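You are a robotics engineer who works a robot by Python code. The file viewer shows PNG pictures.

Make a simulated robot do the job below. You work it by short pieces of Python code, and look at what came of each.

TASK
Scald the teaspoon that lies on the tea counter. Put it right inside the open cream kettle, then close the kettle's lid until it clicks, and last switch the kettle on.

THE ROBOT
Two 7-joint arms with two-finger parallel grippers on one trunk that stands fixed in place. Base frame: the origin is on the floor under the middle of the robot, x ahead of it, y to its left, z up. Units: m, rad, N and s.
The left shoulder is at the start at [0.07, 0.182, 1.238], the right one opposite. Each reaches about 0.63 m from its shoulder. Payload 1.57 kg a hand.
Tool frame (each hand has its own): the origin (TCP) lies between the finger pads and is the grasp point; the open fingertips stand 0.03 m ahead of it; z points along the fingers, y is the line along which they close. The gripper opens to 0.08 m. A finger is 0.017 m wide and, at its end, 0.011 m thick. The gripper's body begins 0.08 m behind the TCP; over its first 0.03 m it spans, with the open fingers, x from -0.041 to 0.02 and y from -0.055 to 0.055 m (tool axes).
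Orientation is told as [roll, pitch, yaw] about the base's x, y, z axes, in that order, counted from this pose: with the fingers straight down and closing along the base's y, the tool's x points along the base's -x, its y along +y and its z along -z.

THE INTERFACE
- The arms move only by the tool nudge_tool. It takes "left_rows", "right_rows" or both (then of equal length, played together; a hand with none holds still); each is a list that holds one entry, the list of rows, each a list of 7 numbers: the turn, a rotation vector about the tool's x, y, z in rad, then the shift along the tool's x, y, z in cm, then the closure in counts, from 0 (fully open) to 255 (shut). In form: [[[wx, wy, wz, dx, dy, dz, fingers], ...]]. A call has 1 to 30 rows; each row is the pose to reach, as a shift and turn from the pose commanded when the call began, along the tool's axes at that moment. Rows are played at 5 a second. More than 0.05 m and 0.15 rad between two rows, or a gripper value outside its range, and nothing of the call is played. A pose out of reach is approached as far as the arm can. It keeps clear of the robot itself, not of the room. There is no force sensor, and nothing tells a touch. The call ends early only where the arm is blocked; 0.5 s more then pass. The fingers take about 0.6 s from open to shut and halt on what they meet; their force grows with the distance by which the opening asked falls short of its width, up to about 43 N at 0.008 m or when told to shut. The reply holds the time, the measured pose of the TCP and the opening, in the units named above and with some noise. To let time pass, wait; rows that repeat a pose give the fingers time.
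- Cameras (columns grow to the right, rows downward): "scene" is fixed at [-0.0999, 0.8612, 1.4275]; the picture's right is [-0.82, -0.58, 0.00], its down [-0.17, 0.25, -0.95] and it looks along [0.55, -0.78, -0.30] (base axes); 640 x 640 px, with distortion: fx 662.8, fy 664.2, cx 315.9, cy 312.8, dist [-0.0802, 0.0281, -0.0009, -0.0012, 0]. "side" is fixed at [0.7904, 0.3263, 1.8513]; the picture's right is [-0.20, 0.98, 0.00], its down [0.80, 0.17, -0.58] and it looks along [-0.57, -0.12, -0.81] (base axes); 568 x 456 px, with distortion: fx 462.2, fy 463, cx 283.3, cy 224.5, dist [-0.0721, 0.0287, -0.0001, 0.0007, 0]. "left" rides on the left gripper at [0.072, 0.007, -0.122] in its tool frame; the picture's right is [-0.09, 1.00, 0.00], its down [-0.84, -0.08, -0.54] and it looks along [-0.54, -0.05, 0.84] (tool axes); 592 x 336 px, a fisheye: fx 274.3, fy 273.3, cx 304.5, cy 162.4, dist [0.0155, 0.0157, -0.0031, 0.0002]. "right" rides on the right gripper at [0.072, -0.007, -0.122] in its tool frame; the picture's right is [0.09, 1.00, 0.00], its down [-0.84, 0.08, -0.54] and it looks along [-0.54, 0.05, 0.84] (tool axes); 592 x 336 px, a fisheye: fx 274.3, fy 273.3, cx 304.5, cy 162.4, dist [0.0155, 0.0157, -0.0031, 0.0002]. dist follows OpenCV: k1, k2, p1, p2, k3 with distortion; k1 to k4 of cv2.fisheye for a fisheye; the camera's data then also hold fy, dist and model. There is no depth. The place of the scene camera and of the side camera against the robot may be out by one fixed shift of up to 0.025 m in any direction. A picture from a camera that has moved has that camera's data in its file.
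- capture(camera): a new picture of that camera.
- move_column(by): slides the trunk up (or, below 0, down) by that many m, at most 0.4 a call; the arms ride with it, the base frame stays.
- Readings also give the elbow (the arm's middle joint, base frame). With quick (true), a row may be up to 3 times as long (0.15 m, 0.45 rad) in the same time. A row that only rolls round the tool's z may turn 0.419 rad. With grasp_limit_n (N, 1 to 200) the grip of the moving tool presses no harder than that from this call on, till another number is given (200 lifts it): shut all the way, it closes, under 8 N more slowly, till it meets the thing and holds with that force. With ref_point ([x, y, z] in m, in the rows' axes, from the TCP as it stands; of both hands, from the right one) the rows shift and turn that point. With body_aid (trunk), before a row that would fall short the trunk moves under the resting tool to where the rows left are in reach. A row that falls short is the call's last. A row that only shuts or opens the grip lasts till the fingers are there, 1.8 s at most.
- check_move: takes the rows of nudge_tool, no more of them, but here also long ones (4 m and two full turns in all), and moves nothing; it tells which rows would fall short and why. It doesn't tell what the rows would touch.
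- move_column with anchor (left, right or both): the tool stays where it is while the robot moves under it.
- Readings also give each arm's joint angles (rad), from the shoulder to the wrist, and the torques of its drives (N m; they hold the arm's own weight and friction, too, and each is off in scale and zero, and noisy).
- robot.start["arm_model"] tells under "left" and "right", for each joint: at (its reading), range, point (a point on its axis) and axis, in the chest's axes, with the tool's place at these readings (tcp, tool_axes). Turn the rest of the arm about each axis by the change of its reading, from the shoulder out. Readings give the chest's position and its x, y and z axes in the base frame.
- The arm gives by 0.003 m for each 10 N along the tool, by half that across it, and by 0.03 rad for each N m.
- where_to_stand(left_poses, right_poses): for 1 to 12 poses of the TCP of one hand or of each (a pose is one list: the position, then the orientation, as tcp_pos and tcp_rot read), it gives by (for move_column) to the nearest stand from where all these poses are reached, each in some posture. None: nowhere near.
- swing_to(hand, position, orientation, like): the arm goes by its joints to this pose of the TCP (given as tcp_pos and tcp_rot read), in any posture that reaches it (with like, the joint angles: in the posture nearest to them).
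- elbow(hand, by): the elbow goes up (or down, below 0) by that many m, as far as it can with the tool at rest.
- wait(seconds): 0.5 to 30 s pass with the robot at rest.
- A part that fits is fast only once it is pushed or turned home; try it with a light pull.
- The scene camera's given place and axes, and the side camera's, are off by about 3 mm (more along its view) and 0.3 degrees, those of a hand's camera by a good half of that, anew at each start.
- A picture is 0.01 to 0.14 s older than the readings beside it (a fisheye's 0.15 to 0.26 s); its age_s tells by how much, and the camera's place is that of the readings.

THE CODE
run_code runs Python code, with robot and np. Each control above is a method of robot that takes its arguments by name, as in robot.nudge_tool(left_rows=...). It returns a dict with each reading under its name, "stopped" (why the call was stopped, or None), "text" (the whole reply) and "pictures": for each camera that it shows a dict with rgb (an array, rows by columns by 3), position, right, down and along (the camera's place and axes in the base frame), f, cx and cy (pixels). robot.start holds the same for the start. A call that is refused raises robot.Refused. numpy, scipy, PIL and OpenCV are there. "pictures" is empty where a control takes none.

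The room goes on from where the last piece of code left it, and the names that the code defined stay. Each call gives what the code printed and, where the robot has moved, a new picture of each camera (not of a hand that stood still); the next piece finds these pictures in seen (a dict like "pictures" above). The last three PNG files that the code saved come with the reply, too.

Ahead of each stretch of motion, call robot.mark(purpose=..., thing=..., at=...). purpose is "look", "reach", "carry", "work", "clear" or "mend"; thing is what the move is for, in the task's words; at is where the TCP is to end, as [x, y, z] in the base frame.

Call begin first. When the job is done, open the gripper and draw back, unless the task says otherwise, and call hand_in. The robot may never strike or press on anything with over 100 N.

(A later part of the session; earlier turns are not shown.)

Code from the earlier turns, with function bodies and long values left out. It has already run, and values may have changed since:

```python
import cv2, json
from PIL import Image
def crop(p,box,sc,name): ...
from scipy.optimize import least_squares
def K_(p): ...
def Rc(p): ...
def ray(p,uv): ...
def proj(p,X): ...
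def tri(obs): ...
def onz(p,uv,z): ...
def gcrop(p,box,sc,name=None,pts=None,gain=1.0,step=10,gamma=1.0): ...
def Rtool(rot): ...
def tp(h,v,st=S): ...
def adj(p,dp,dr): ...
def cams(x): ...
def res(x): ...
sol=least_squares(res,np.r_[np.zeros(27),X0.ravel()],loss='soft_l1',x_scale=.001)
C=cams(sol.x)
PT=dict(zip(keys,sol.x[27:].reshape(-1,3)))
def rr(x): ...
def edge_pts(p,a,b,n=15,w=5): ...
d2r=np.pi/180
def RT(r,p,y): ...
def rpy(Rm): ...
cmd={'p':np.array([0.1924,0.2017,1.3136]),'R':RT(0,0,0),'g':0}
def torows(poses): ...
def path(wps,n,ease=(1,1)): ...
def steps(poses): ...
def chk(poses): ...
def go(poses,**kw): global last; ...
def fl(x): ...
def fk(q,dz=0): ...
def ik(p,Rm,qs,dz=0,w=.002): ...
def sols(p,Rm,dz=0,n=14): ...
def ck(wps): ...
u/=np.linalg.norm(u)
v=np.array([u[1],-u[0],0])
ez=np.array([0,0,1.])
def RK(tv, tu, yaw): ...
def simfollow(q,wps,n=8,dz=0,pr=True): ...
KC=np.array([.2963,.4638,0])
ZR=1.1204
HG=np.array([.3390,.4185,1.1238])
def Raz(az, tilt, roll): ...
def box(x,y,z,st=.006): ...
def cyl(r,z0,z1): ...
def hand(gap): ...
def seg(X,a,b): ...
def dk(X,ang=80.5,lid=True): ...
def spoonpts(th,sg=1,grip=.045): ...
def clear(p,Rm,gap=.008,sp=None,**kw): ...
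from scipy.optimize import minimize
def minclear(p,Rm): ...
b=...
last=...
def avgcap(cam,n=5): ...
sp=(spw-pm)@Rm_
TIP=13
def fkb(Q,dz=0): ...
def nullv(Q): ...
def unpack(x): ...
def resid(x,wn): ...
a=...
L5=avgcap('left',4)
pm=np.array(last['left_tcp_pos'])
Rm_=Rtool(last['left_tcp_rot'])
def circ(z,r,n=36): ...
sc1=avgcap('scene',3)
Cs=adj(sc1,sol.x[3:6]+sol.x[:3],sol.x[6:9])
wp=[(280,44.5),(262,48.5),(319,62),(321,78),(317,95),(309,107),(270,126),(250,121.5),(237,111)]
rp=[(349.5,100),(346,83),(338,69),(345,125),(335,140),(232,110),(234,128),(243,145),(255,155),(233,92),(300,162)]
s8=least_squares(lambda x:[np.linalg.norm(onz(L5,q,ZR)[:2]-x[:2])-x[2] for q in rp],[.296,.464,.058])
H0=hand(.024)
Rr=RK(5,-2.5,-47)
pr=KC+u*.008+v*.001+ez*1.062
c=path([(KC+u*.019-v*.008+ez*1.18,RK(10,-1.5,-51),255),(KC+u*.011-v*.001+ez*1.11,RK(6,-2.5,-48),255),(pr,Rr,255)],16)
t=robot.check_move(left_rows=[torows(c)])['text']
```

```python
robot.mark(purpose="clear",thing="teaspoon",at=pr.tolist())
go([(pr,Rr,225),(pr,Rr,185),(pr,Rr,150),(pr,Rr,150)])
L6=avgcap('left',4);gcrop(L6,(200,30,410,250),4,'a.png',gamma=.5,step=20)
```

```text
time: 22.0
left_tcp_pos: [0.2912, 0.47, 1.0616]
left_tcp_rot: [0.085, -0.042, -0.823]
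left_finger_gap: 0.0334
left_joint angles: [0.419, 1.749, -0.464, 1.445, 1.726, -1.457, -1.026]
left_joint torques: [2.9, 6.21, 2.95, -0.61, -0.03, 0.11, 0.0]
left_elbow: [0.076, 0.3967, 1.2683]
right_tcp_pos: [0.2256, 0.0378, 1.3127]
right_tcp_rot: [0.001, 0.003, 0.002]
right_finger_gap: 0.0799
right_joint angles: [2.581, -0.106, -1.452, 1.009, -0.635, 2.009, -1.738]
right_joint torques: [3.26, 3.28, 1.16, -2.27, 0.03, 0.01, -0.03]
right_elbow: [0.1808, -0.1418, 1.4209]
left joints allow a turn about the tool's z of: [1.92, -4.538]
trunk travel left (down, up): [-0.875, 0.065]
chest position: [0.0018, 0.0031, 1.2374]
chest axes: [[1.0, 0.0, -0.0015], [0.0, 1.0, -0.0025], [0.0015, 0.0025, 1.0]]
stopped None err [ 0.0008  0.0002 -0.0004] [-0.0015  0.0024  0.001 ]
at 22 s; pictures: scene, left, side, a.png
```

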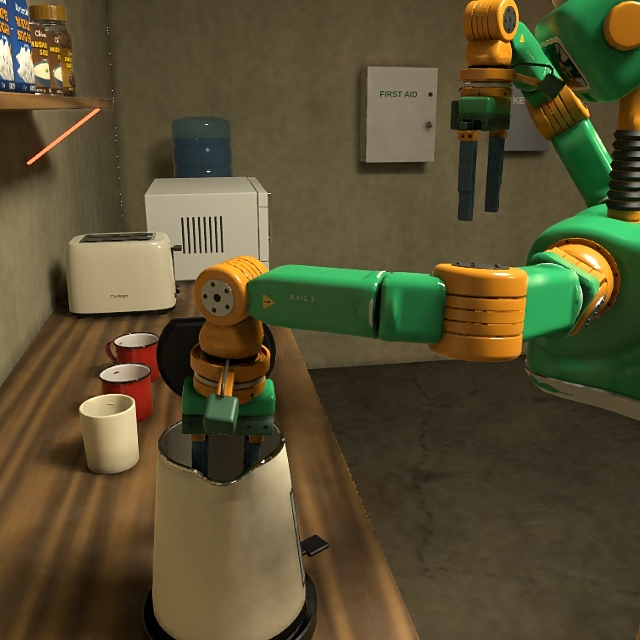

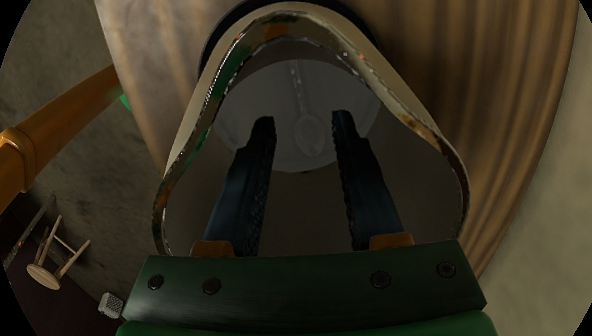

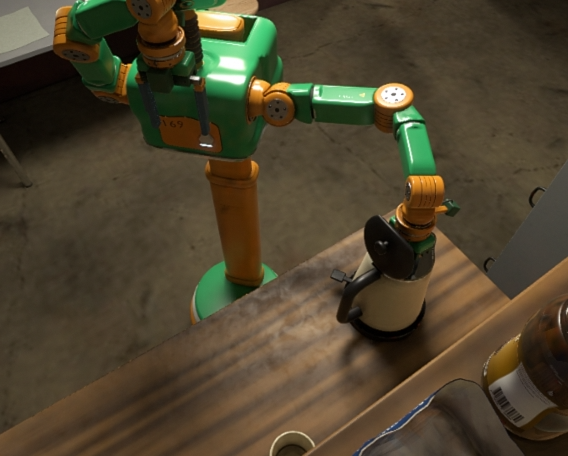

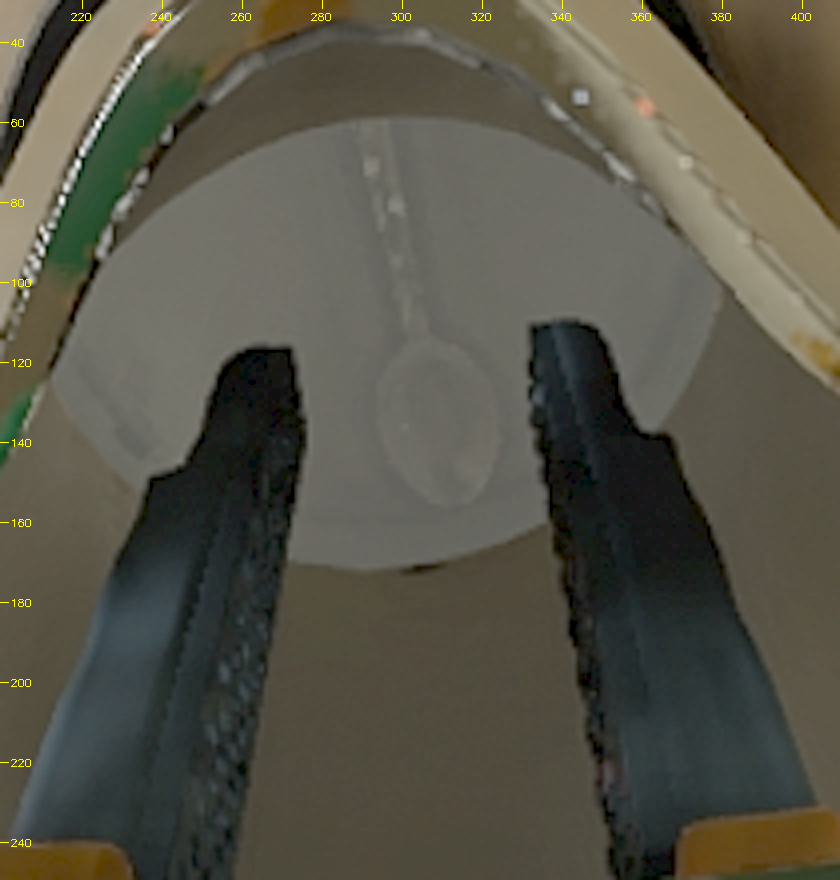

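```python
def lidc(X,ang=80.5):
    a=ang*d2r;Y=X-HG;return np.array([Y@(u*np.cos(a)+ez*np.sin(a)),Y@v,Y@(-u*np.sin(a)+ez*np.cos(a))])
stem=tri([(C['left'],(485.5,191)),(C['side'],(387,242)),(C['right'],(546,199.5))]);print(stem,lidc(stem[0]))
for k in('knob','lidN','lidF','hinge'): print(k,lidc(PT[k]))
print('hinge uv',(HG-KC)@u,(HG-KC)@v)
cp=np.array([.008,-.006,.03])
def onlid(ang,r,vv,n,Rm):
    a=ang*d2r;X=HG+r*(u*np.cos(a)+ez*np.sin(a))+vv*v+n*(-u*np.sin(a)+ez*np.cos(a));return X-Rm@cp
R1=RK(24,0,-46);R2=RK(12,0,-46)
behind=onlid(80.5,.088,-.034,.024,R1)
w=[(KC+u*.014-v*.004+ez*1.125,RK(8,-2,-47),170),(KC+u*.008-v*.025+ez*1.205,RK(18,0,-46),235),(KC-u*.022-v*.045+ez*1.268,RK(27,0,-46),255),(KC-u*.062-v*.048+ez*1.274,RK(28,0,-46),255),(behind,R1,255)]
out=path(w,24)
for pq,Rq,g in out: print(pq,'%.3f %.3f'%((pq-KC)@u,(pq-KC)@v),clear(pq,Rq,gap=.08*(1-g/255)+.001))
arc=[(onlid(a,.088,-.034,.005,RK(12+12*a/80,0,-46)),RK(12+12*a/80,0,-46),255) for a in(80,60,40,20,0)]
print(robot.check_move(left_rows=[torows(out+arc)])['text'])
simfollow(np.array(last['left_joint angles']),[(a,b) for a,b,g in out[1::2]+arc],n=2)
```

```text
(array([0.3361, 0.4211, 1.2031]), array([0.0013, 0.0007, 0.0006])) [ 0.0788 -0.0003  0.0092]
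knob [0.0754 0.002  0.0259]
lidN [ 0.1042 -0.0401  0.0011]
lidF [0.104  0.0406 0.0021]
hinge [-0.0001  0.0001  0.0009]
hinge uv -0.06264748099250726 0.0008147931776300573
[0.2902 0.4699 1.064 ] 0.008 0.001 {'fing': ('wall', 0.016), 'body': ('wall', 0.011), 'cam': ('wall', 0.042)}
[0.2895 0.4703 1.0699] 0.009 0.001 {'fing': ('wall', 0.016), 'body': ('wall', 0.015), 'cam': ('wall', 0.048)}
[0.2884 0.4708 1.0793] 0.010 0.000 {'fing': ('wall', 0.016), 'body': ('lid', 0.015), 'cam': ('wall', 0.057)}
[0.2869 0.4713 1.0914] 0.012 -0.000 {'fing': ('wall', 0.016), 'body': ('lid', 0.015), 'cam': ('wall', 0.069)}
[0.2852 0.4715 1.1055] 0.013 -0.002 {'fing': ('wall', 0.016), 'body': ('lid', 0.015), 'cam': ('wall', 0.083)}
[0.2832 0.471  1.1204] 0.014 -0.003 {'fing': ('wall', 0.017), 'body': ('lid', 0.015), 'cam': ('lid', 0.086)}
[0.2812 0.4695 1.1353] 0.014 -0.006 {'fing': ('wall', 0.018), 'body': ('lid', 0.015), 'cam': ('lid', 0.087)}
[0.2791 0.4671 1.15  ] 0.014 -0.009 {'fing': ('wall', 0.02), 'body': ('lid', 0.014), 'cam': ('lid', 0.088)}
[0.277  0.4638 1.1647] 0.013 -0.013 {'fing': ('wall', 0.023), 'body': ('lid', 0.019), 'cam': ('lid', 0.091)}
[0.2749 0.4598 1.1794] 0.011 -0.017 {'fing': ('wall', 0.032), 'body': ('lid', 0.03), 'cam': ('lid', 0.096)}
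[0.2729 0.4553 1.1943] 0.010 -0.022 {'fing': ('lid', 0.04), 'body': ('lid', 0.044), 'cam': ('lid', 0.103)}
[0.271  0.4504 1.2094] 0.007 -0.026 {'fing': ('lid', 0.037), 'body': ('lid', 0.056), 'cam': ('lid', 0.111)}
[0.2696 0.445  1.2247] 0.004 -0.031 {'fing': ('lid', 0.035), 'body': ('lid', 0.067), 'cam': ('lid', 0.122)}
[0.2692 0.4387 1.2393] 0.000 -0.036 {'fing': ('lid', 0.03), 'body': ('lid', 0.079), 'cam': ('lid', 0.131)}
[0.2708 0.431  1.2526] -0.007 -0.040 {'fing': ('lid', 0.023), 'body': ('lid', 0.091), 'cam': ('lid', 0.14)}
[0.2749 0.4213 1.2639] -0.016 -0.044 {'fing': ('lid', 0.015), 'body': ('lid', 0.101), 'cam': ('lid', 0.147)}
[0.2824 0.4093 1.2723] -0.030 -0.047 {'fing': ('lid', 0.014), 'body': ('lid', 0.108), 'cam': ('lid', 0.152)}
[0.2921 0.3966 1.2765] -0.046 -0.048 {'fing': ('lid', 0.017), 'body': ('lid', 0.113), 'cam': ('lid', 0.153)}
[0.3017 0.3866 1.2749] -0.060 -0.048 {'fing': ('lid', 0.015), 'body': ('lid', 0.111), 'cam': ('lid', 0.15)}
[0.3091 0.3813 1.268 ] -0.069 -0.046 {'fing': ('lid', 0.012), 'body': ('lid', 0.104), 'cam': ('lid', 0.142)}
[0.3145 0.3792 1.2591] -0.074 -0.044 {'fing': ('lid', 0.013), 'body': ('lid', 0.096), 'cam': ('lid', 0.132)}
[0.3183 0.3785 1.2513] -0.077 -0.042 {'fing': ('lid', 0.015), 'body': ('lid', 0.088), 'cam': ('lid', 0.124)}
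[0.3206 0.3781 1.2462] -0.079 -0.040 {'fing': ('lid', 0.016), 'body': ('lid', 0.083), 'cam': ('lid', 0.118)}
[0.3214 0.3781 1.2444] -0.080 -0.040 {'fing': ('lid', 0.016), 'body': ('lid', 0.081), 'cam': ('lid', 0.117)}
every row is in reach
   [0.2895 0.4703 1.0699] [ 0.42  1.75 -0.44  1.43  1.73 -1.48 -1.04] elbow [0.078 0.399 1.273] err 0.0000
   [0.2869 0.4713 1.0914] [ 0.43  1.78 -0.4   1.43  1.74 -1.53 -1.04] elbow [0.074 0.397 1.281] err 0.0000
   [0.2832 0.471  1.1204] [ 0.45  1.84 -0.34  1.45  1.76 -1.59 -1.04] elbow [0.068 0.394 1.293] err 0.0000
   [0.2791 0.4671 1.15  ] [ 0.49  1.91 -0.31  1.5   1.78 -1.62 -1.  ] elbow [0.059 0.39  1.307] err 0.0000
   [0.2749 0.4598 1.1794] [ 0.54  1.99 -0.28  1.58  1.8  -1.64 -0.94] elbow [0.047 0.384 1.32 ] err 0.0000
   [0.271  0.4504 1.2094] [ 0.57  2.05 -0.22  1.65  1.82 -1.66 -0.89] elbow [0.037 0.377 1.332] err 0.0000
   [0.2692 0.4387 1.2393] [ 0.59  2.12 -0.14  1.7   1.84 -1.68 -0.84] elbow [0.028 0.37  1.343] err 0.0000
   [0.2749 0.4213 1.2639] [ 0.53  2.19 -0.03  1.73  1.89 -1.67 -0.77] elbow [0.027 0.36  1.358] err 0.0000
   [0.2921 0.3966 1.2765] [ 0.39  2.26  0.1   1.73  1.95 -1.63 -0.69] elbow [0.038 0.348 1.377] err 0.0000
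   [0.3091 0.3813 1.268 ] [ 0.29  2.29  0.14  1.75  1.97 -1.57 -0.62] elbow [0.051 0.344 1.385] err 0.0000
   [0.3183 0.3785 1.2513] [ 0.22  2.28  0.15  1.74  1.98 -1.53 -0.6 ] elbow [0.061 0.346 1.384] err 0.0000
   [0.3214 0.3781 1.2444] [ 0.19  2.27  0.15  1.73  1.98 -1.52 -0.6 ] elbow [0.066 0.347 1.383] err 0.0000
   [0.3079 0.3922 1.2412] [ 0.29  2.22  0.07  1.76  1.94 -1.55 -0.64] elbow [0.054 0.354 1.373] err 0.0000
   [0.2888 0.4145 1.2327] [ 0.4   2.16 -0.04  1.71  1.92 -1.61 -0.75] elbow [0.044 0.363 1.359] err 0.0000
   [0.273  0.4333 1.2146] [ 0.51  2.11 -0.18  1.69  1.89 -1.64 -0.83] elbow [0.037 0.371 1.344] err 0.0000
   [0.2626 0.4466 1.1891] [ 0.6   2.08 -0.34  1.68  1.87 -1.62 -0.89] elbow [0.032 0.376 1.332] err 0.0000
   [0.2589 0.4528 1.1594] [ 0.64  2.04 -0.47  1.68  1.85 -1.57 -0.92] elbow [0.033 0.381 1.323] err 0.0000
at 22 s; pictures: scene, side
```

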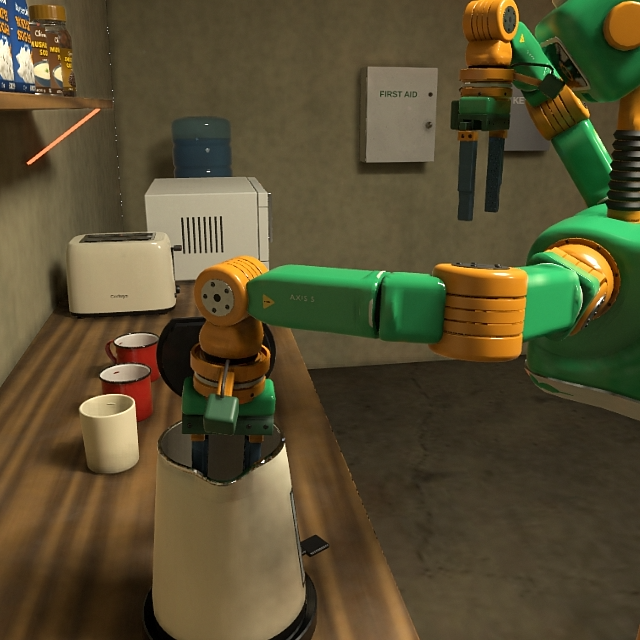

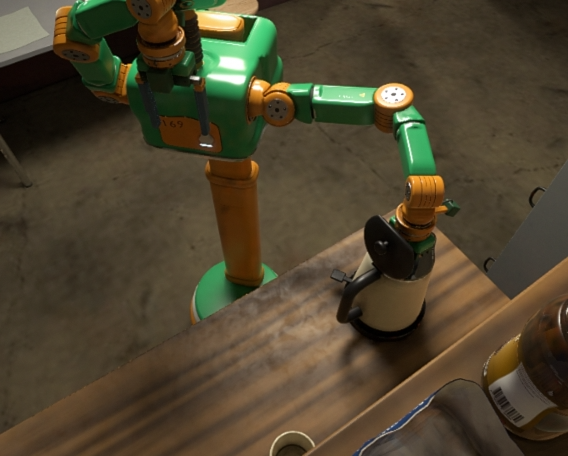

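```python
w[2]=(w[2][0]+ez*.005,w[2][1],255);w[3]=(w[3][0]+ez*.004-u*.003,w[3][1],255)
out=path(w,21);print(steps(out),min(min(x[1] for x in clear(pq,Rq,gap=.08*(1-g/255)+.001).values()) for pq,Rq,g in out))
t=robot.check_move(left_rows=[torows(out)])['text'];print(t)
if 'every row is in reach' in t:
    robot.mark(purpose="reach",thing="kettle's lid",at=behind.tolist())
    go(out)
    L7=avgcap('left',3);gcrop(L7,(200,0,450,220),4,'a.png',gamma=.5,step=20,pts=proj(L7,[PT[k] for k in('swA','swB','swD','lidN','lidF','spout','knob')]))
```

```text
(np.float64(0.019813515519090615), 0.04500688075008017) 0.012
every row is in reach
time: 26.7
left_tcp_pos: [0.3211, 0.3782, 1.2434]
left_tcp_rot: [0.421, -0.005, -0.803]
left_finger_gap: 0.0
left_joint angles: [0.202, 2.288, 0.136, 1.751, 1.993, -1.511, -0.595]
left_joint torques: [3.03, 3.39, 2.37, -1.89, -0.38, 0.23, -0.01]
left_elbow: [0.0607, 0.3461, 1.3877]
right_tcp_pos: [0.2255, 0.0377, 1.3127]
right_tcp_rot: [0.001, 0.003, 0.002]
right_finger_gap: 0.0799
right_joint angles: [2.583, -0.112, -1.452, 1.0, -0.635, 2.011, -1.738]
right_joint torques: [3.27, 2.65, 1.19, -2.41, 0.04, 0.0, -0.02]
right_elbow: [0.1807, -0.1379, 1.4222]
left joints allow a turn about the tool's z of: [2.443, -3.665]
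trunk travel left (down, up): [-0.875, 0.065]
chest position: [0.0027, 0.0029, 1.2374]
chest axes: [[1.0, 0.0, -0.0015], [0.0, 1.0, -0.0019], [0.0015, 0.0019, 1.0]]
stopped None err [-0.0003  0.0001 -0.001 ] [-0.0002 -0.0031  0.0004]
at 27 s; pictures: scene, left, side, a.png
```

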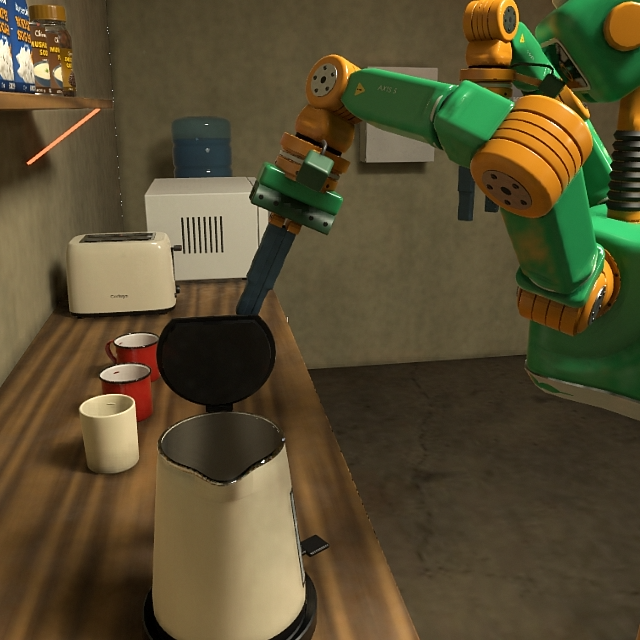

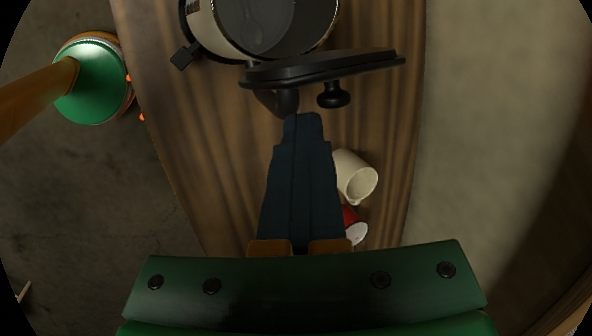

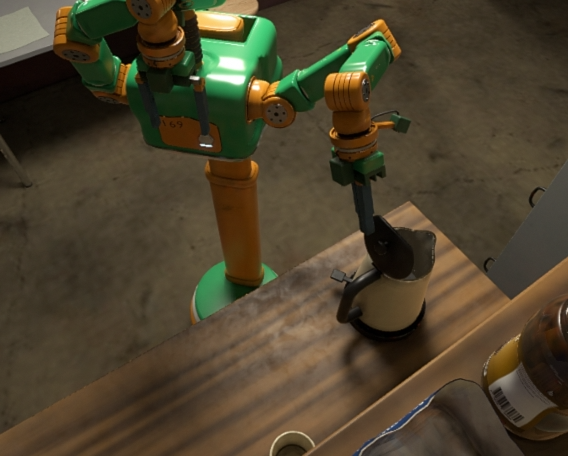

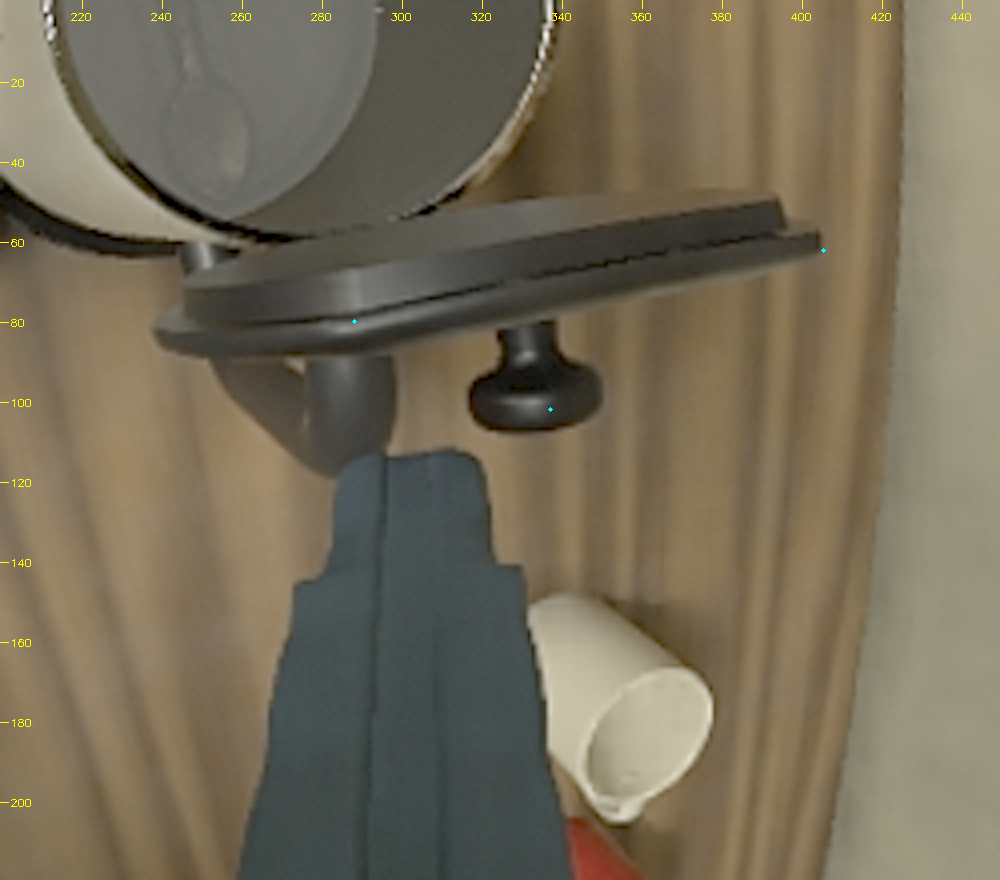

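```python
def arcpose(a,n=.0065):
    Rq=RK(12+12*max(a,0)/80.5,0,-46);return (onlid(a,.088,-.035,n,Rq),Rq,255)
arc=path([arcpose(a) for a in(80,66,52,39,26,13,0)],17)
for pq,Rq,g in arc: print(pq+Rq@cp)
t=robot.check_move(left_rows=[torows(arc)])['text'];print(t)
def tq(n=8): return np.mean([robot.capture(camera='side')['left_joint torques'] for i in range(n)],0)
if 'every row is in reach' in t:
    robot.mark(purpose="work",thing="kettle's lid",at=arc[-1][0].tolist())
    go(arc)
    sc2=avgcap('scene',4);Cs=adj(sc2,sol.x[3:6]+sol.x[:3],sol.x[6:9]);gcrop(Cs,(145,380,305,500),6,'a.png',gamma=.55)
    L8=avgcap('left',3);gcrop(L8,(200,0,450,220),4,'b.png',gamma=.5,step=20)
```

```text
[0.3193 0.3897 1.2142]
[0.3153 0.3933 1.2134]
[0.3094 0.3989 1.212 ]
[0.3026 0.4059 1.2103]
[0.2956 0.4133 1.208 ]
[0.2889 0.4204 1.2045]
[0.2826 0.427  1.1997]
[0.2766 0.4332 1.1938]
[0.2712 0.4389 1.187 ]
[0.2664 0.444  1.1793]
[0.2622 0.4484 1.1709]
[0.2587 0.452  1.1618]
[0.256  0.4548 1.1524]
[0.2544 0.4565 1.1436]
[0.2536 0.4574 1.1365]
[0.2531 0.4579 1.1319]
[0.253  0.4581 1.1303]
every row is in reach
time: 30.3
left_tcp_pos: [0.2584, 0.4518, 1.1602]
left_tcp_rot: [0.209, -0.003, -0.806]
left_finger_gap: 0.0
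left_joint angles: [0.672, 2.032, -0.464, 1.7, 1.834, -1.6, -0.904]
left_joint torques: [1.26, 4.47, 3.23, -1.14, -0.13, 0.06, 0.01]
left_elbow: [0.0293, 0.381, 1.324]
right_tcp_pos: [0.2257, 0.0378, 1.3127]
right_tcp_rot: [0.001, 0.003, 0.002]
right_finger_gap: 0.0799
right_joint angles: [2.583, -0.108, -1.452, 1.004, -0.637, 2.011, -1.74]
right_joint torques: [3.2, 2.97, 1.26, -2.15, 0.05, -0.01, -0.03]
right_elbow: [0.1821, -0.1397, 1.4199]
left joints allow a turn about the tool's z of: [2.094, -4.189]
trunk travel left (down, up): [-0.875, 0.065]
chest position: [0.0024, 0.0034, 1.2374]
chest axes: [[1.0, 0.0, -0.0013], [0.0, 1.0, -0.0024], [0.0013, 0.0024, 1.0]]
stopped None err [ 0.0002 -0.0003 -0.0007] [-0.0015 -0.0008 -0.003 ]
at 30 s; pictures: scene, left, side, a.png, b.png
```

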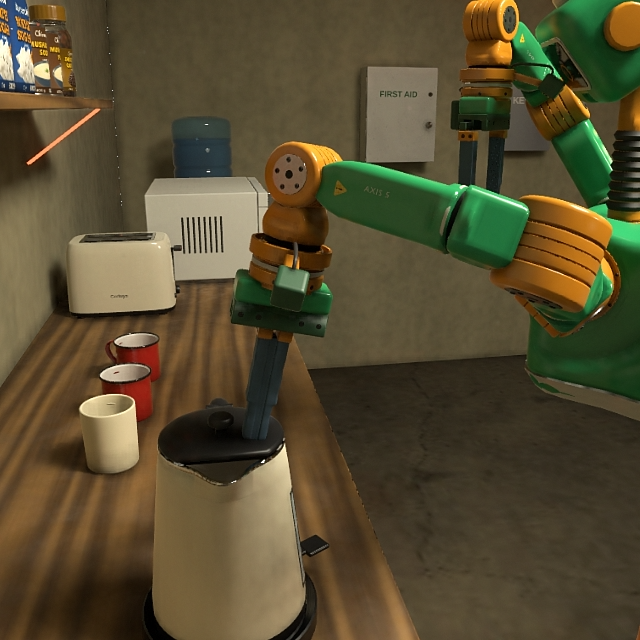

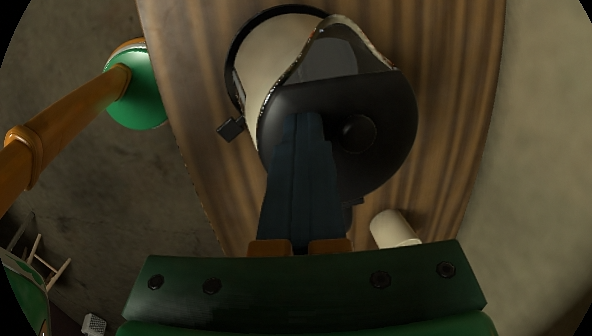

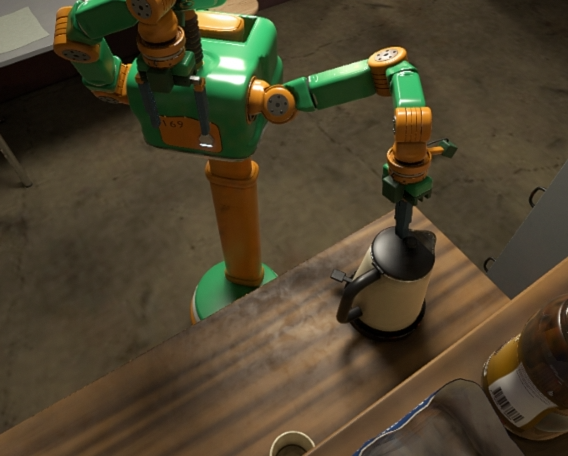

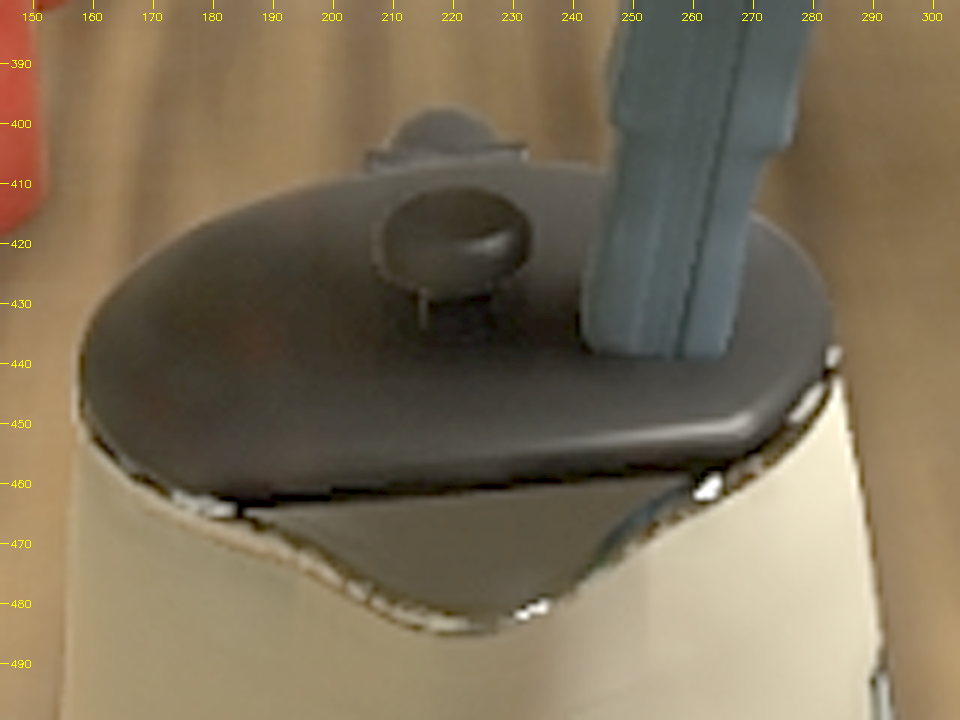

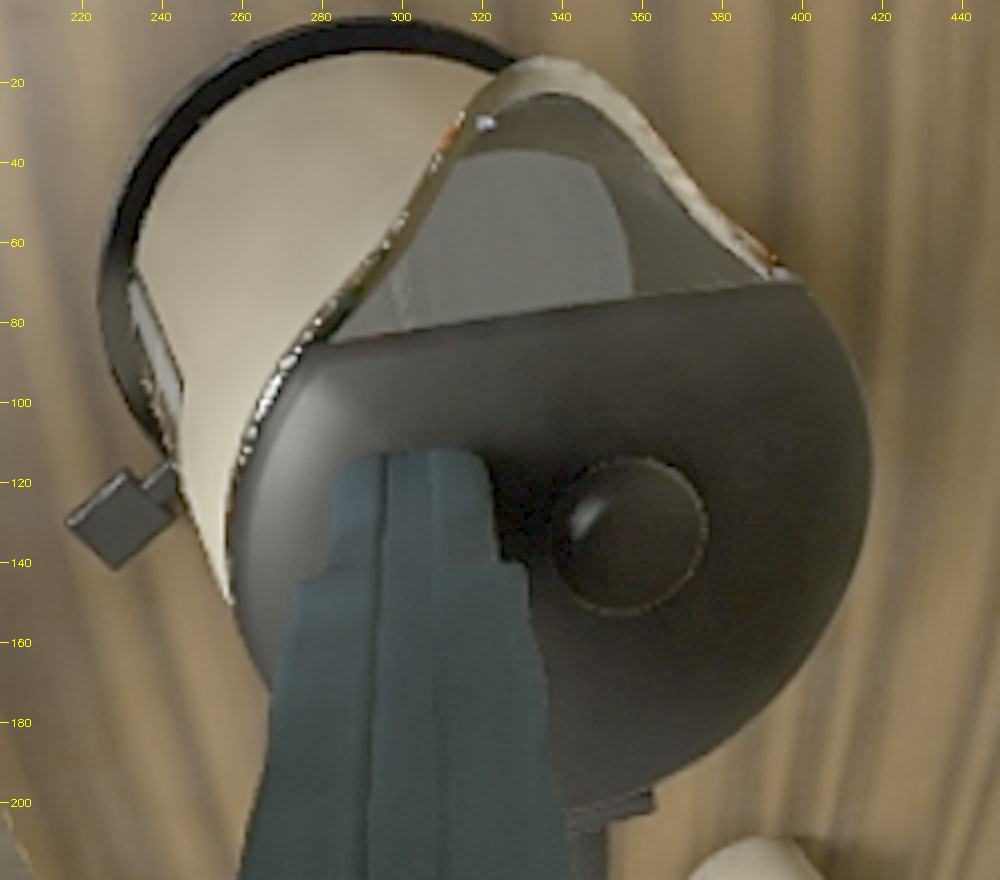

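```python
t0=tq();p0=cmd['p'].copy();Rq=cmd['R']
robot.mark(purpose="work",thing="kettle's lid",at=(p0-ez*.005).tolist())
go([(p0-ez*d,Rq,255) for d in(.0015,.0035,.005)])
t1=tq();print(t0,t1)
def force(dt,q):
    p_,R_,pts,axs=fk(np.array(q));J=np.cross(axs,p_+R_@[0,0,.03]-pts)
    return -np.linalg.lstsq(J,dt,rcond=None)[0]
print('force on hand',force(t1-t0,last['left_joint angles']))
sc3=avgcap('scene',4)
a=gcrop(sc2,(150,395,295,490),6,gamma=.55);b=gcrop(sc3,(150,395,295,490),6,gamma=.55);Image.fromarray(np.vstack([a,b])).save('a.png')
def shift(A,B,box):
    x0,y0,x1,y1=box;f=lambda p:cv2.cvtColor(p['rgb'],cv2.COLOR_RGB2GRAY).astype(np.float32)[y0:y1,x0:x1]
    W=np.eye(2,3,dtype=np.float32);return cv2.findTransformECC(f(A),f(B),W,cv2.MOTION_TRANSLATION,(3,100,1e-6),None,3)[1][:,2]
print('lid front',shift(sc2,sc3,(200,452,240,470)),'knob',shift(sc2,sc3,(203,409,238,437)),'spout',shift(sc2,sc3,(195,470,250,495)))
```

```text
Traceback (most recent call last):
  File "code32", line 2, in <module>
    t0=tq();p0=cmd['p'].copy();Rq=cmd['R']
  File "code31", line 7, in tq
    def tq(n=8): return np.mean([robot.capture(camera='side')['left_joint torques'] for i in range(n)],0)
                                 ~~~~~~~~~~~~~~~~~~~~~~~~~~~~^^^^^^^^^^^^^^^^^^^^^^
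KeyError: 'left_joint torques'
at 30 s; pictures: none, as the robot has not moved
```

```python
t0=np.array(last['left_joint torques']);p0=cmd['p'].copy();Rq=cmd['R']
robot.mark(purpose="work",thing="kettle's lid",at=(p0-ez*.005).tolist())
go([(p0-ez*d,Rq,255) for d in(.0015,.0035,.005)])
t1=np.array(last['left_joint torques']);print(t0,t1)
def force(dt,q):
    p_,R_,pts,axs=fk(np.array(q));J=np.cross(axs,p_+R_@[0,0,.03]-pts)
    return -np.linalg.lstsq(J,dt,rcond=None)[0]
print('force on hand',force(t1-t0,last['left_joint angles']))
sc3=avgcap('scene',4)
a=gcrop(sc2,(150,395,295,490),6,gamma=.55);b=gcrop(sc3,(150,395,295,490),6,gamma=.55);Image.fromarray(np.vstack([a,b])).save('a.png')
def shift(A,B,box):
    x0,y0,x1,y1=box;f=lambda p:cv2.cvtColor(p['rgb'],cv2.COLOR_RGB2GRAY).astype(np.float32)[y0:y1,x0:x1]
    W=np.eye(2,3,dtype=np.float32)
    try: return cv2.findTransformECC(f(A),f(B),W,cv2.MOTION_TRANSLATION,(3,100,1e-6),None,3)[1][:,2]
    except Exception as e: return None
print('lid front',shift(sc2,sc3,(200,452,240,470)),'knob',shift(sc2,sc3,(203,409,238,437)),'spout',shift(sc2,sc3,(195,470,250,495)))
```

```text
time: 31.1
left_tcp_pos: [0.2575, 0.452, 1.1595]
left_tcp_rot: [0.216, -0.004, -0.805]
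left_finger_gap: 0.0
left_joint angles: [0.688, 2.037, -0.483, 1.709, 1.831, -1.588, -0.904]
left_joint torques: [-0.23, 2.06, 0.44, -0.24, 0.41, -0.66, -0.04]
left_elbow: [0.0276, 0.3811, 1.318]
right_tcp_pos: [0.2248, 0.0371, 1.3142]
right_tcp_rot: [0.003, 0.003, 0.002]
right_finger_gap: 0.0799
right_joint angles: [2.581, -0.112, -1.452, 1.002, -0.637, 2.011, -1.74]
right_joint torques: [2.94, 2.77, 1.15, -2.44, -0.02, 0.01, -0.07]
right_elbow: [0.1821, -0.1397, 1.4199]
left joints allow a turn about the tool's z of: [2.094, -4.189]
trunk travel left (down, up): [-0.875, 0.065]
chest position: [0.0006, 0.0019, 1.2382]
chest axes: [[1.0, -0.0001, -0.001], [0.0001, 1.0, -0.0012], [0.001, 0.0012, 1.0]]
stopped None err [-0.0007 -0.0001  0.0036] [ 0.0027 -0.0066 -0.002 ]
[ 1.26  4.47  3.23 -1.14 -0.13  0.06  0.01] [-0.23  2.06  0.44 -0.24  0.41 -0.66 -0.04]
force on hand [0.5316 1.1008 9.9979]
lid front [-0.1137  0.0769] knob [0.2397 0.0573] spout [0.4716 0.1377]
at 31 s; pictures: scene, side, a.png
```

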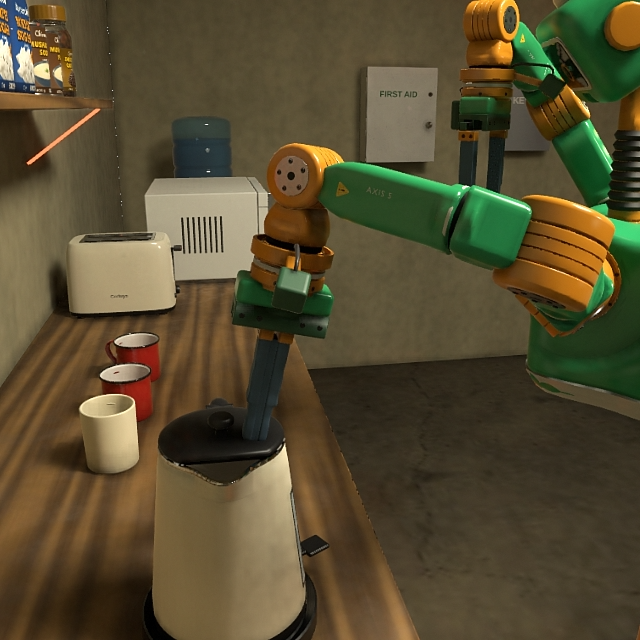

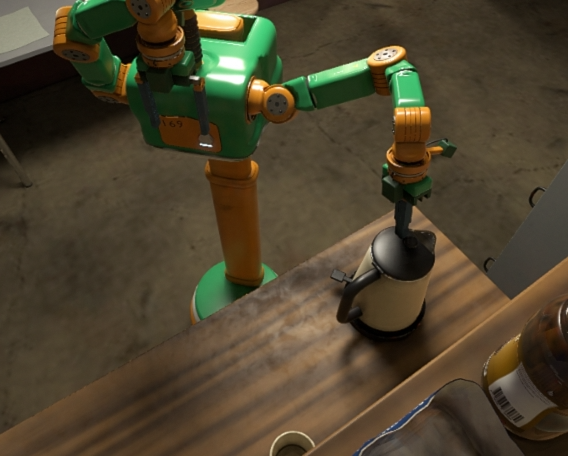

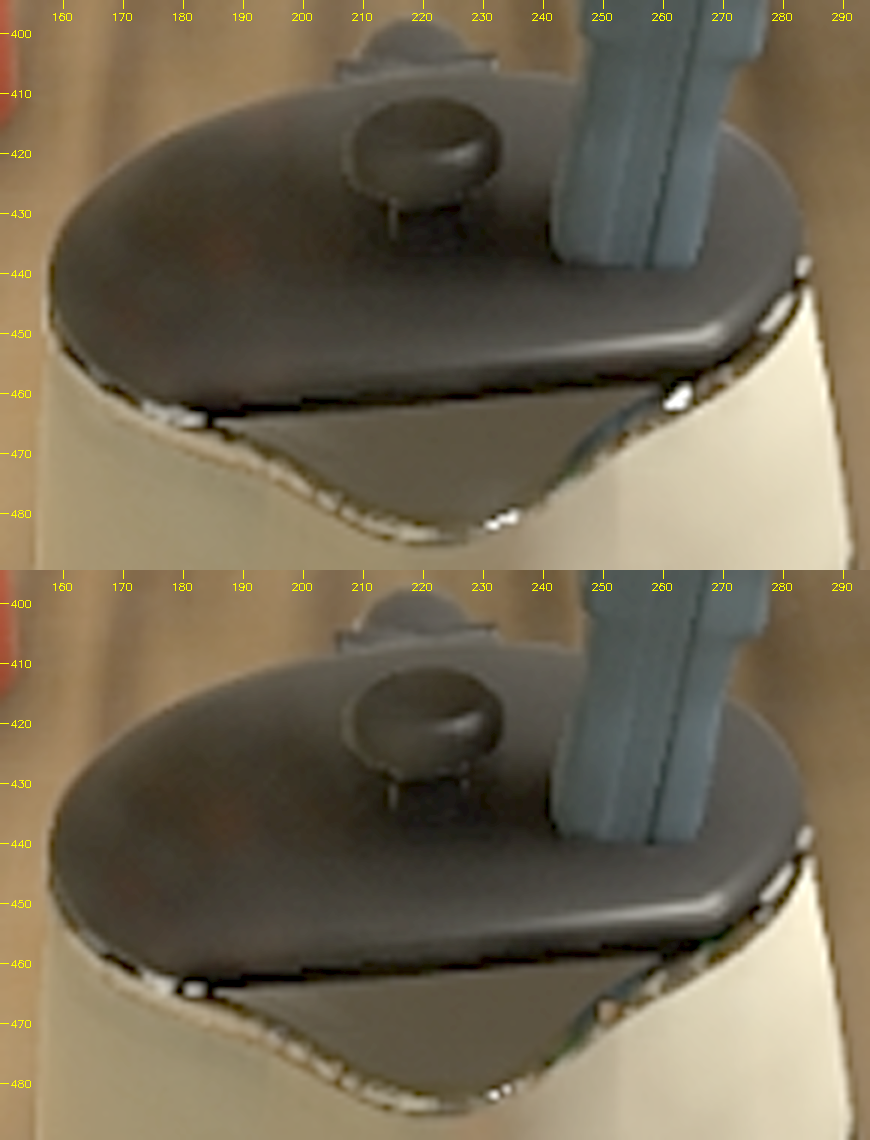

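```python
Cs=adj(sc3,sol.x[3:6]+sol.x[:3],sol.x[6:9]);sd3=avgcap('side',4);Cd=adj(sd3,sol.x[9:12]+sol.x[:3],sol.x[12:15]);L9=avgcap('left',4)
kn=tri([(Cs,(220,418.5)),(L8,(357.3,133))]);print(kn,lidc(kn[0],0))
for a_,b_ in[((268,453),(278,86.5)),((181,460),(399,70))]:
    X=tri([(Cs,a_),(L8,b_)]);print(X,lidc(X[0],0))
sw={'A':tri([(Cs,(328.5,544.3)),(Cd,(334,268.5)),(L8,(216,129.5)),(L5,(215.5,131.5))]),'B':tri([(Cs,(315,534.3)),(Cd,(330,276)),(L8,(228.3,142)),(L5,(226.5,139.5))]),'D':tri([(Cs,(309.5,554)),(Cd,(345,273)),(L8,(230.5,116.5)),(L5,(226,119))])}
print(sw)
gcrop(Cd,(325,215,445,345),7,'a.png',gamma=.55)
gcrop(L9,(200,0,450,220),4,'b.png',gamma=.5,step=20)
```

```text
(array([0.2833, 0.4746, 1.1501]), array([0.0002, 0.0002])) [ 0.0791 -0.0016  0.0263]
(array([0.2352, 0.4666, 1.1273]), array([0.0005, 0.0005])) [ 0.1065 -0.042   0.0035]
(array([0.2893, 0.5212, 1.1282]), array([0.0015, 0.0015])) [0.1086 0.0348 0.0044]
{'A': (array([0.2503, 0.3445, 0.947 ]), array([0.0019, 0.0014, 0.0027, 0.001 ])), 'B': (array([0.2728, 0.3386, 0.9484]), array([0.0015, 0.0008, 0.0016, 0.001 ])), 'D': (array([0.2574, 0.3708, 0.9472]), array([0.0019, 0.0013, 0.0028, 0.0004]))}
at 31 s; pictures: a.png, b.png
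```

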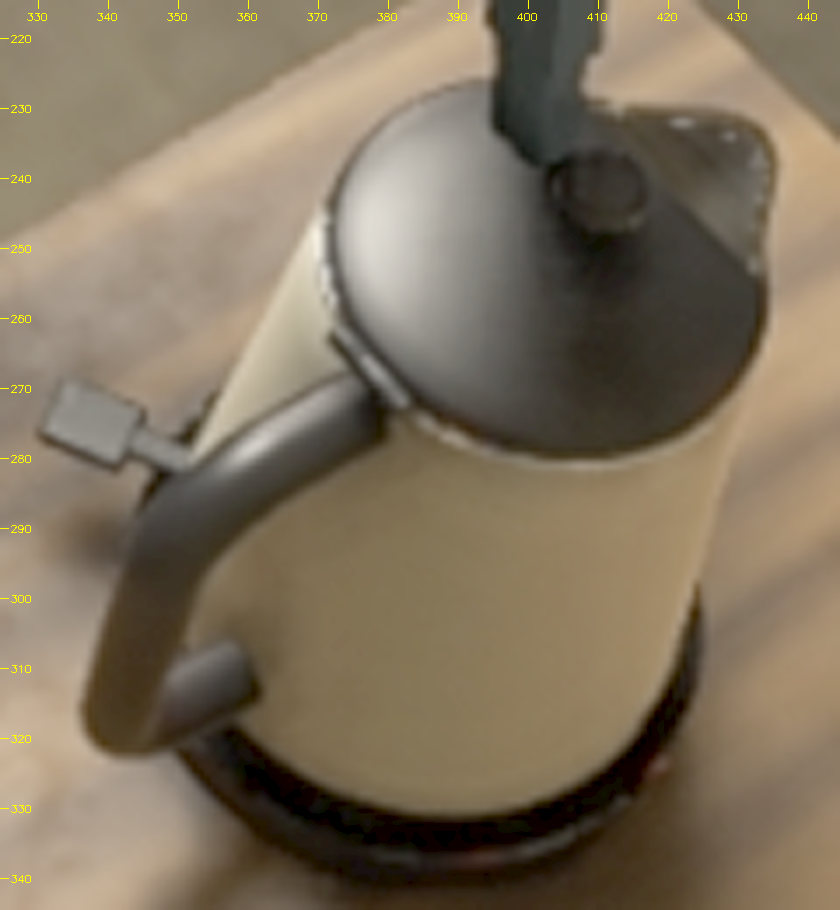

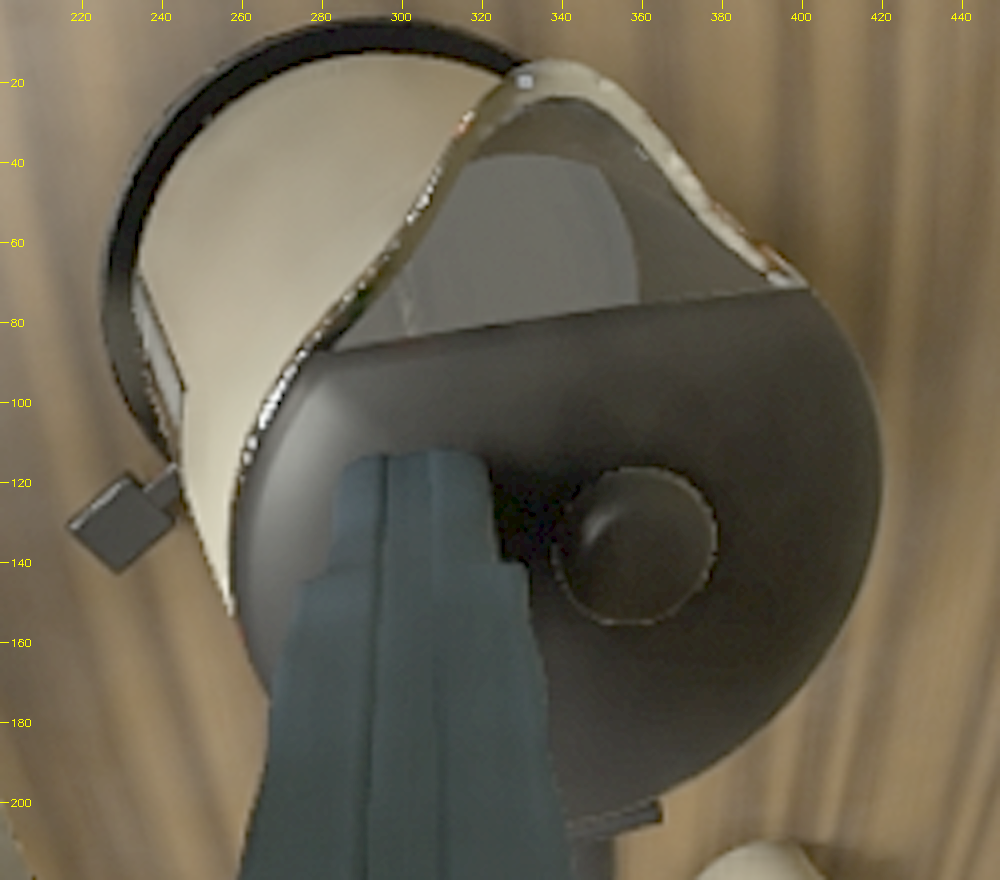

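```python
A_,B_,D_=sw['A'][0],sw['B'][0],sw['D'][0]
wv=(A_-D_)*[1,1,0];wv/=np.linalg.norm(wv);PC=(B_+D_)/2;PC[2]=.948;azs=np.arctan2(-wv[1],-wv[0])/d2r;print(PC,wv,azs)
qn=np.array(last['left_joint angles'])
OPT={}
for tilt,roll,az in[(20,90,azs),(24,90,azs),(22,105,azs-10)]:
    Rs=Raz(az,tilt,roll);cs=np.array([0,-.010,.03])
    touch=PC+wv*.004-Rs@cs;pre_s=touch+ez*.016
    w=[(cmd['p']+ez*.026-v*.012,RK(13,0,-44),255),(KC+wv*.105+u*.012+ez*1.172,Raz(az-12,tilt-4,roll),255),(pre_s+wv*.008+ez*.085,Rs,255),(pre_s,Rs,255)]
    c=path(w,20);OPT[(tilt,roll)]=(c,Rs,touch)
    print(tilt,roll,steps(c),touch)
    print([min(x[1] for x in clear(pq,Rq,gap=.001,ang=0).values()) for pq,Rq,g in c],clear(touch-ez*.015,Rs,gap=.001,ang=0))
    print(robot.check_move(left_rows=[torows(c+[(touch-ez*.02,Rs,255),(touch+ez*.06+wv*.06,Rs,255)])])['text'])
    simfollow(qn,[(a,b) for a,b,g in c[3::4]]+[(touch-ez*.02,Rs)],n=5)
```

```text
[0.2651 0.3547 0.948 ] [-0.2617 -0.9652 -0.    ] 74.83127469291502
20 90 (np.float64(0.02034975719638395), 0.06691259791247524) [0.2638 0.35   0.9796]
[0.0, 0.005, 0.017, 0.027, 0.033, 0.035, 0.032, 0.027, 0.027, 0.031, 0.036, 0.038, 0.038, 0.036, 0.033, 0.03, 0.027, 0.024, 0.022, 0.022] {'fing': ('wall', 0.019), 'body': ('wall', 0.027), 'cam': ('wall', 0.064)}
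left hand would fall short: row 22 (row 22: joint 4 at its end (1 is at the shoulder); short by 0.023 m and 0.0 rad; the last pose is in reach with the trunk moved by -0.1 m; with body_aid the robot looks for a place from which the rows are in reach)
   [0.2478 0.4366 1.19  ] [ 0.68  2.1  -0.38  1.74  1.89 -1.66 -0.81] elbow [0.022 0.374 1.332] err 0.0000
   [0.258  0.3768 1.178 ] [ 0.5   2.17 -0.2   2.04  1.94 -1.57 -0.23] elbow [0.033 0.364 1.354] err 0.0000
   [0.2622 0.3445 1.1092] [ 0.23  2.15 -0.15  2.33  1.74 -1.38  0.36] elbow [0.067 0.367 1.357] err 0.0000
   [0.2624 0.3449 1.0318] [-0.07  1.99 -0.21  2.39  1.36 -1.27  0.62] elbow [0.099 0.383 1.321] err 0.0000
   [0.2638 0.35   0.9956] [-0.25  1.89 -0.17  2.34  1.18 -1.25  0.67] elbow [0.109 0.391 1.295] err 0.0000
   [0.2638 0.35   0.9596] [-0.6   1.84  0.02  2.28  1.03 -1.2   0.75] elbow [0.122 0.393 1.273] err 0.0000
24 90 (np.float64(0.020767194553508388), 0.06819639145466214) [0.2633 0.3479 0.9795]
[0.0, 0.005, 0.017, 0.028, 0.034, 0.036, 0.034, 0.028, 0.026, 0.029, 0.034, 0.037, 0.038, 0.037, 0.035, 0.031, 0.028, 0.025, 0.023, 0.022] {'fing': ('wall', 0.02), 'body': ('wall', 0.036), 'cam': ('wall', 0.073)}
left hand would fall short: row 22 (row 22: joint 4 at its end (1 is at the shoulder); short by 0.042 m and 0.0 rad; the last pose is in reach with the trunk moved by -0.1 m; with body_aid the robot looks for a place from which the rows are in reach)
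   [0.2476 0.4365 1.1907] [ 0.68  2.11 -0.38  1.75  1.89 -1.66 -0.81] elbow [0.021 0.374 1.332] err 0.0000
   [0.2575 0.3791 1.1803] [ 0.54  2.19 -0.22  2.1   1.89 -1.55 -0.2 ] elbow [0.027 0.363 1.355] err 0.0000
   [0.2618 0.3437 1.1116] [ 0.19  2.17 -0.11  2.39  1.69 -1.38  0.44] elbow [0.07  0.363 1.362] err 0.0000
   [0.2618 0.3424 1.0326] [-0.19  2.04 -0.11  2.45  1.29 -1.29  0.75] elbow [0.111 0.378 1.328] err 0.0000
   [0.2633 0.3479 0.9955] [-0.42  1.97 -0.06  2.39  1.11 -1.25  0.82] elbow [0.126 0.384 1.305] err 0.0000
   [0.2633 0.3479 0.9595] [-0.74  1.96  0.08  2.33  0.96 -1.19  0.93] elbow [0.145 0.383 1.286] err 0.0000
22 105 (np.float64(0.021678168091096628), 0.05905754214792105) [0.2654 0.3476 0.9794]
[0.0, 0.004, 0.015, 0.024, 0.029, 0.029, 0.026, 0.026, 0.032, 0.036, 0.038, 0.038, 0.036, 0.034, 0.031, 0.028, 0.025, 0.023, 0.021, 0.021] {'fing': ('wall', 0.018), 'body': ('wall', 0.029), 'cam': ('wall', 0.054)}
left hand would fall short: row 22 (row 22: joint 4 at its end (1 is at the shoulder); short by 0.051 m and 0.0 rad; the last pose is in reach with the trunk moved by -0.1 m; with body_aid the robot looks for a place from which the rows are in reach)
   [0.2485 0.4367 1.1873] [ 0.69  2.1  -0.4   1.75  1.89 -1.65 -0.84] elbow [0.022 0.375 1.33 ] err 0.0000
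   [0.2606 0.3647 1.1669] [ 0.59  2.11 -0.24  2.17  1.86 -1.56 -0.52] elbow [0.029 0.372 1.339] err 0.0000
   [0.2636 0.34   1.0997] [ 0.33  2.02 -0.21  2.43  1.59 -1.45  0.03] elbow [0.063 0.381 1.331] err 0.0000
   [0.2642 0.3436 1.0287] [ 0.14  1.86 -0.37  2.46  1.22 -1.37  0.21] elbow [0.084 0.394 1.294] err 0.0000
   [0.2654 0.3476 0.9954] [ 0.04  1.75 -0.42  2.41  1.05 -1.36  0.24] elbow [0.09  0.398 1.269] err 0.0000
   [0.2654 0.3476 0.9594] [-0.03  1.58 -0.46  2.35  0.87 -1.38  0.23] elbow [0.091 0.4   1.231] err 0.0000
at 31 s; pictures: scene, side
```

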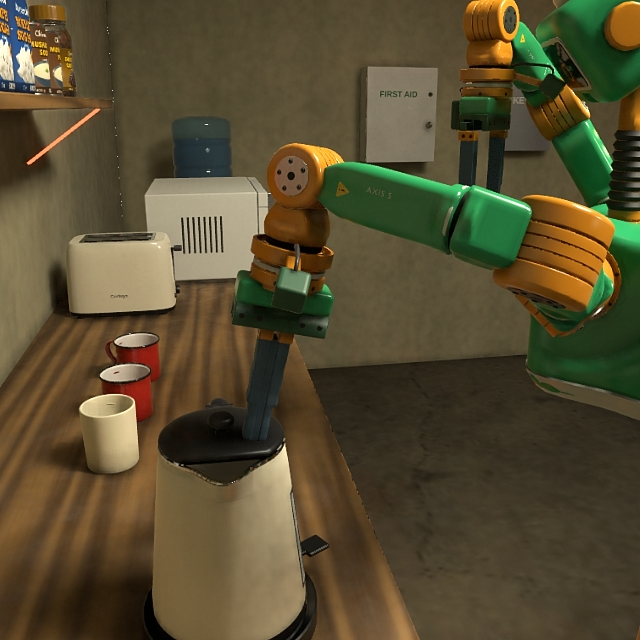

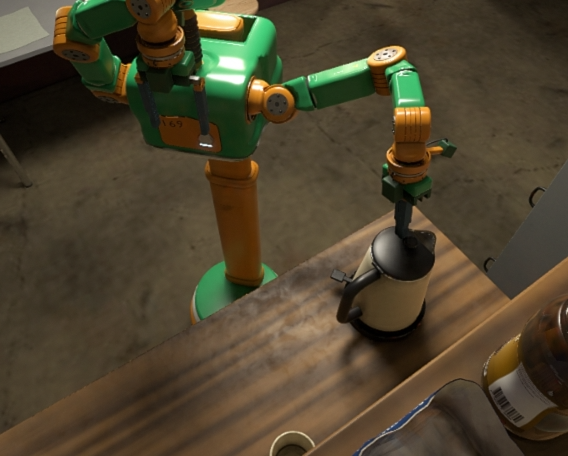

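```python
c,Rs,touch=OPT[(20,90)]
robot.mark(purpose="reach",thing="kettle's switch",at=touch.tolist())
go(c)
sc4=avgcap('scene',4);sd4=avgcap('side',4);L10=avgcap('left',4)
print('lid front',shift(sc2,sc4,(200,452,240,470)),'knob',shift(sc2,sc4,(203,409,238,437)),'spout',shift(sc2,sc4,(195,470,250,495)))
gcrop(sc4,(140,385,360,640),4,'a.png',gamma=.55,step=20)
gcrop(L10,(240,50,400,180),6,'b.png',gamma=.5,pts=proj(L10,[A_,B_,D_,PC]))
```

```text
time: 35.6
left_tcp_pos: [0.2637, 0.3499, 0.995]
left_tcp_rot: [0.346, 0.001, -0.266]
left_finger_gap: 0.0
left_joint angles: [-0.279, 1.969, -0.183, 2.356, 1.197, -1.173, 0.712]
left_joint torques: [3.35, 4.27, 1.98, -0.2, -0.17, -0.16, 0.0]
left_elbow: [0.1146, 0.3852, 1.3116]
right_tcp_pos: [0.2248, 0.0376, 1.3134]
right_tcp_rot: [0.001, 0.003, 0.002]
right_finger_gap: 0.0799
right_joint angles: [2.581, -0.11, -1.452, 1.007, -0.635, 2.007, -1.737]
right_joint torques: [3.02, 2.88, 1.27, -2.32, 0.04, 0.0, -0.05]
right_elbow: [0.1821, -0.1397, 1.4199]
left joints allow a turn about the tool's z of: [4.014, -2.443]
trunk travel left (down, up): [-0.875, 0.065]
chest position: [0.0017, 0.003, 1.2381]
chest axes: [[1.0, 0.0, -0.0015], [0.0, 1.0, -0.0019], [0.0015, 0.0019, 1.0]]
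stopped None err [-0.0001 -0.0001 -0.0006] [-0.0027  0.0018 -0.0013]
lid front [-4.2503  0.5031] knob [-0.3282 -0.2164] spout [-0.266   0.0698]
at 36 s; pictures: scene, left, side, a.png, b.png
```

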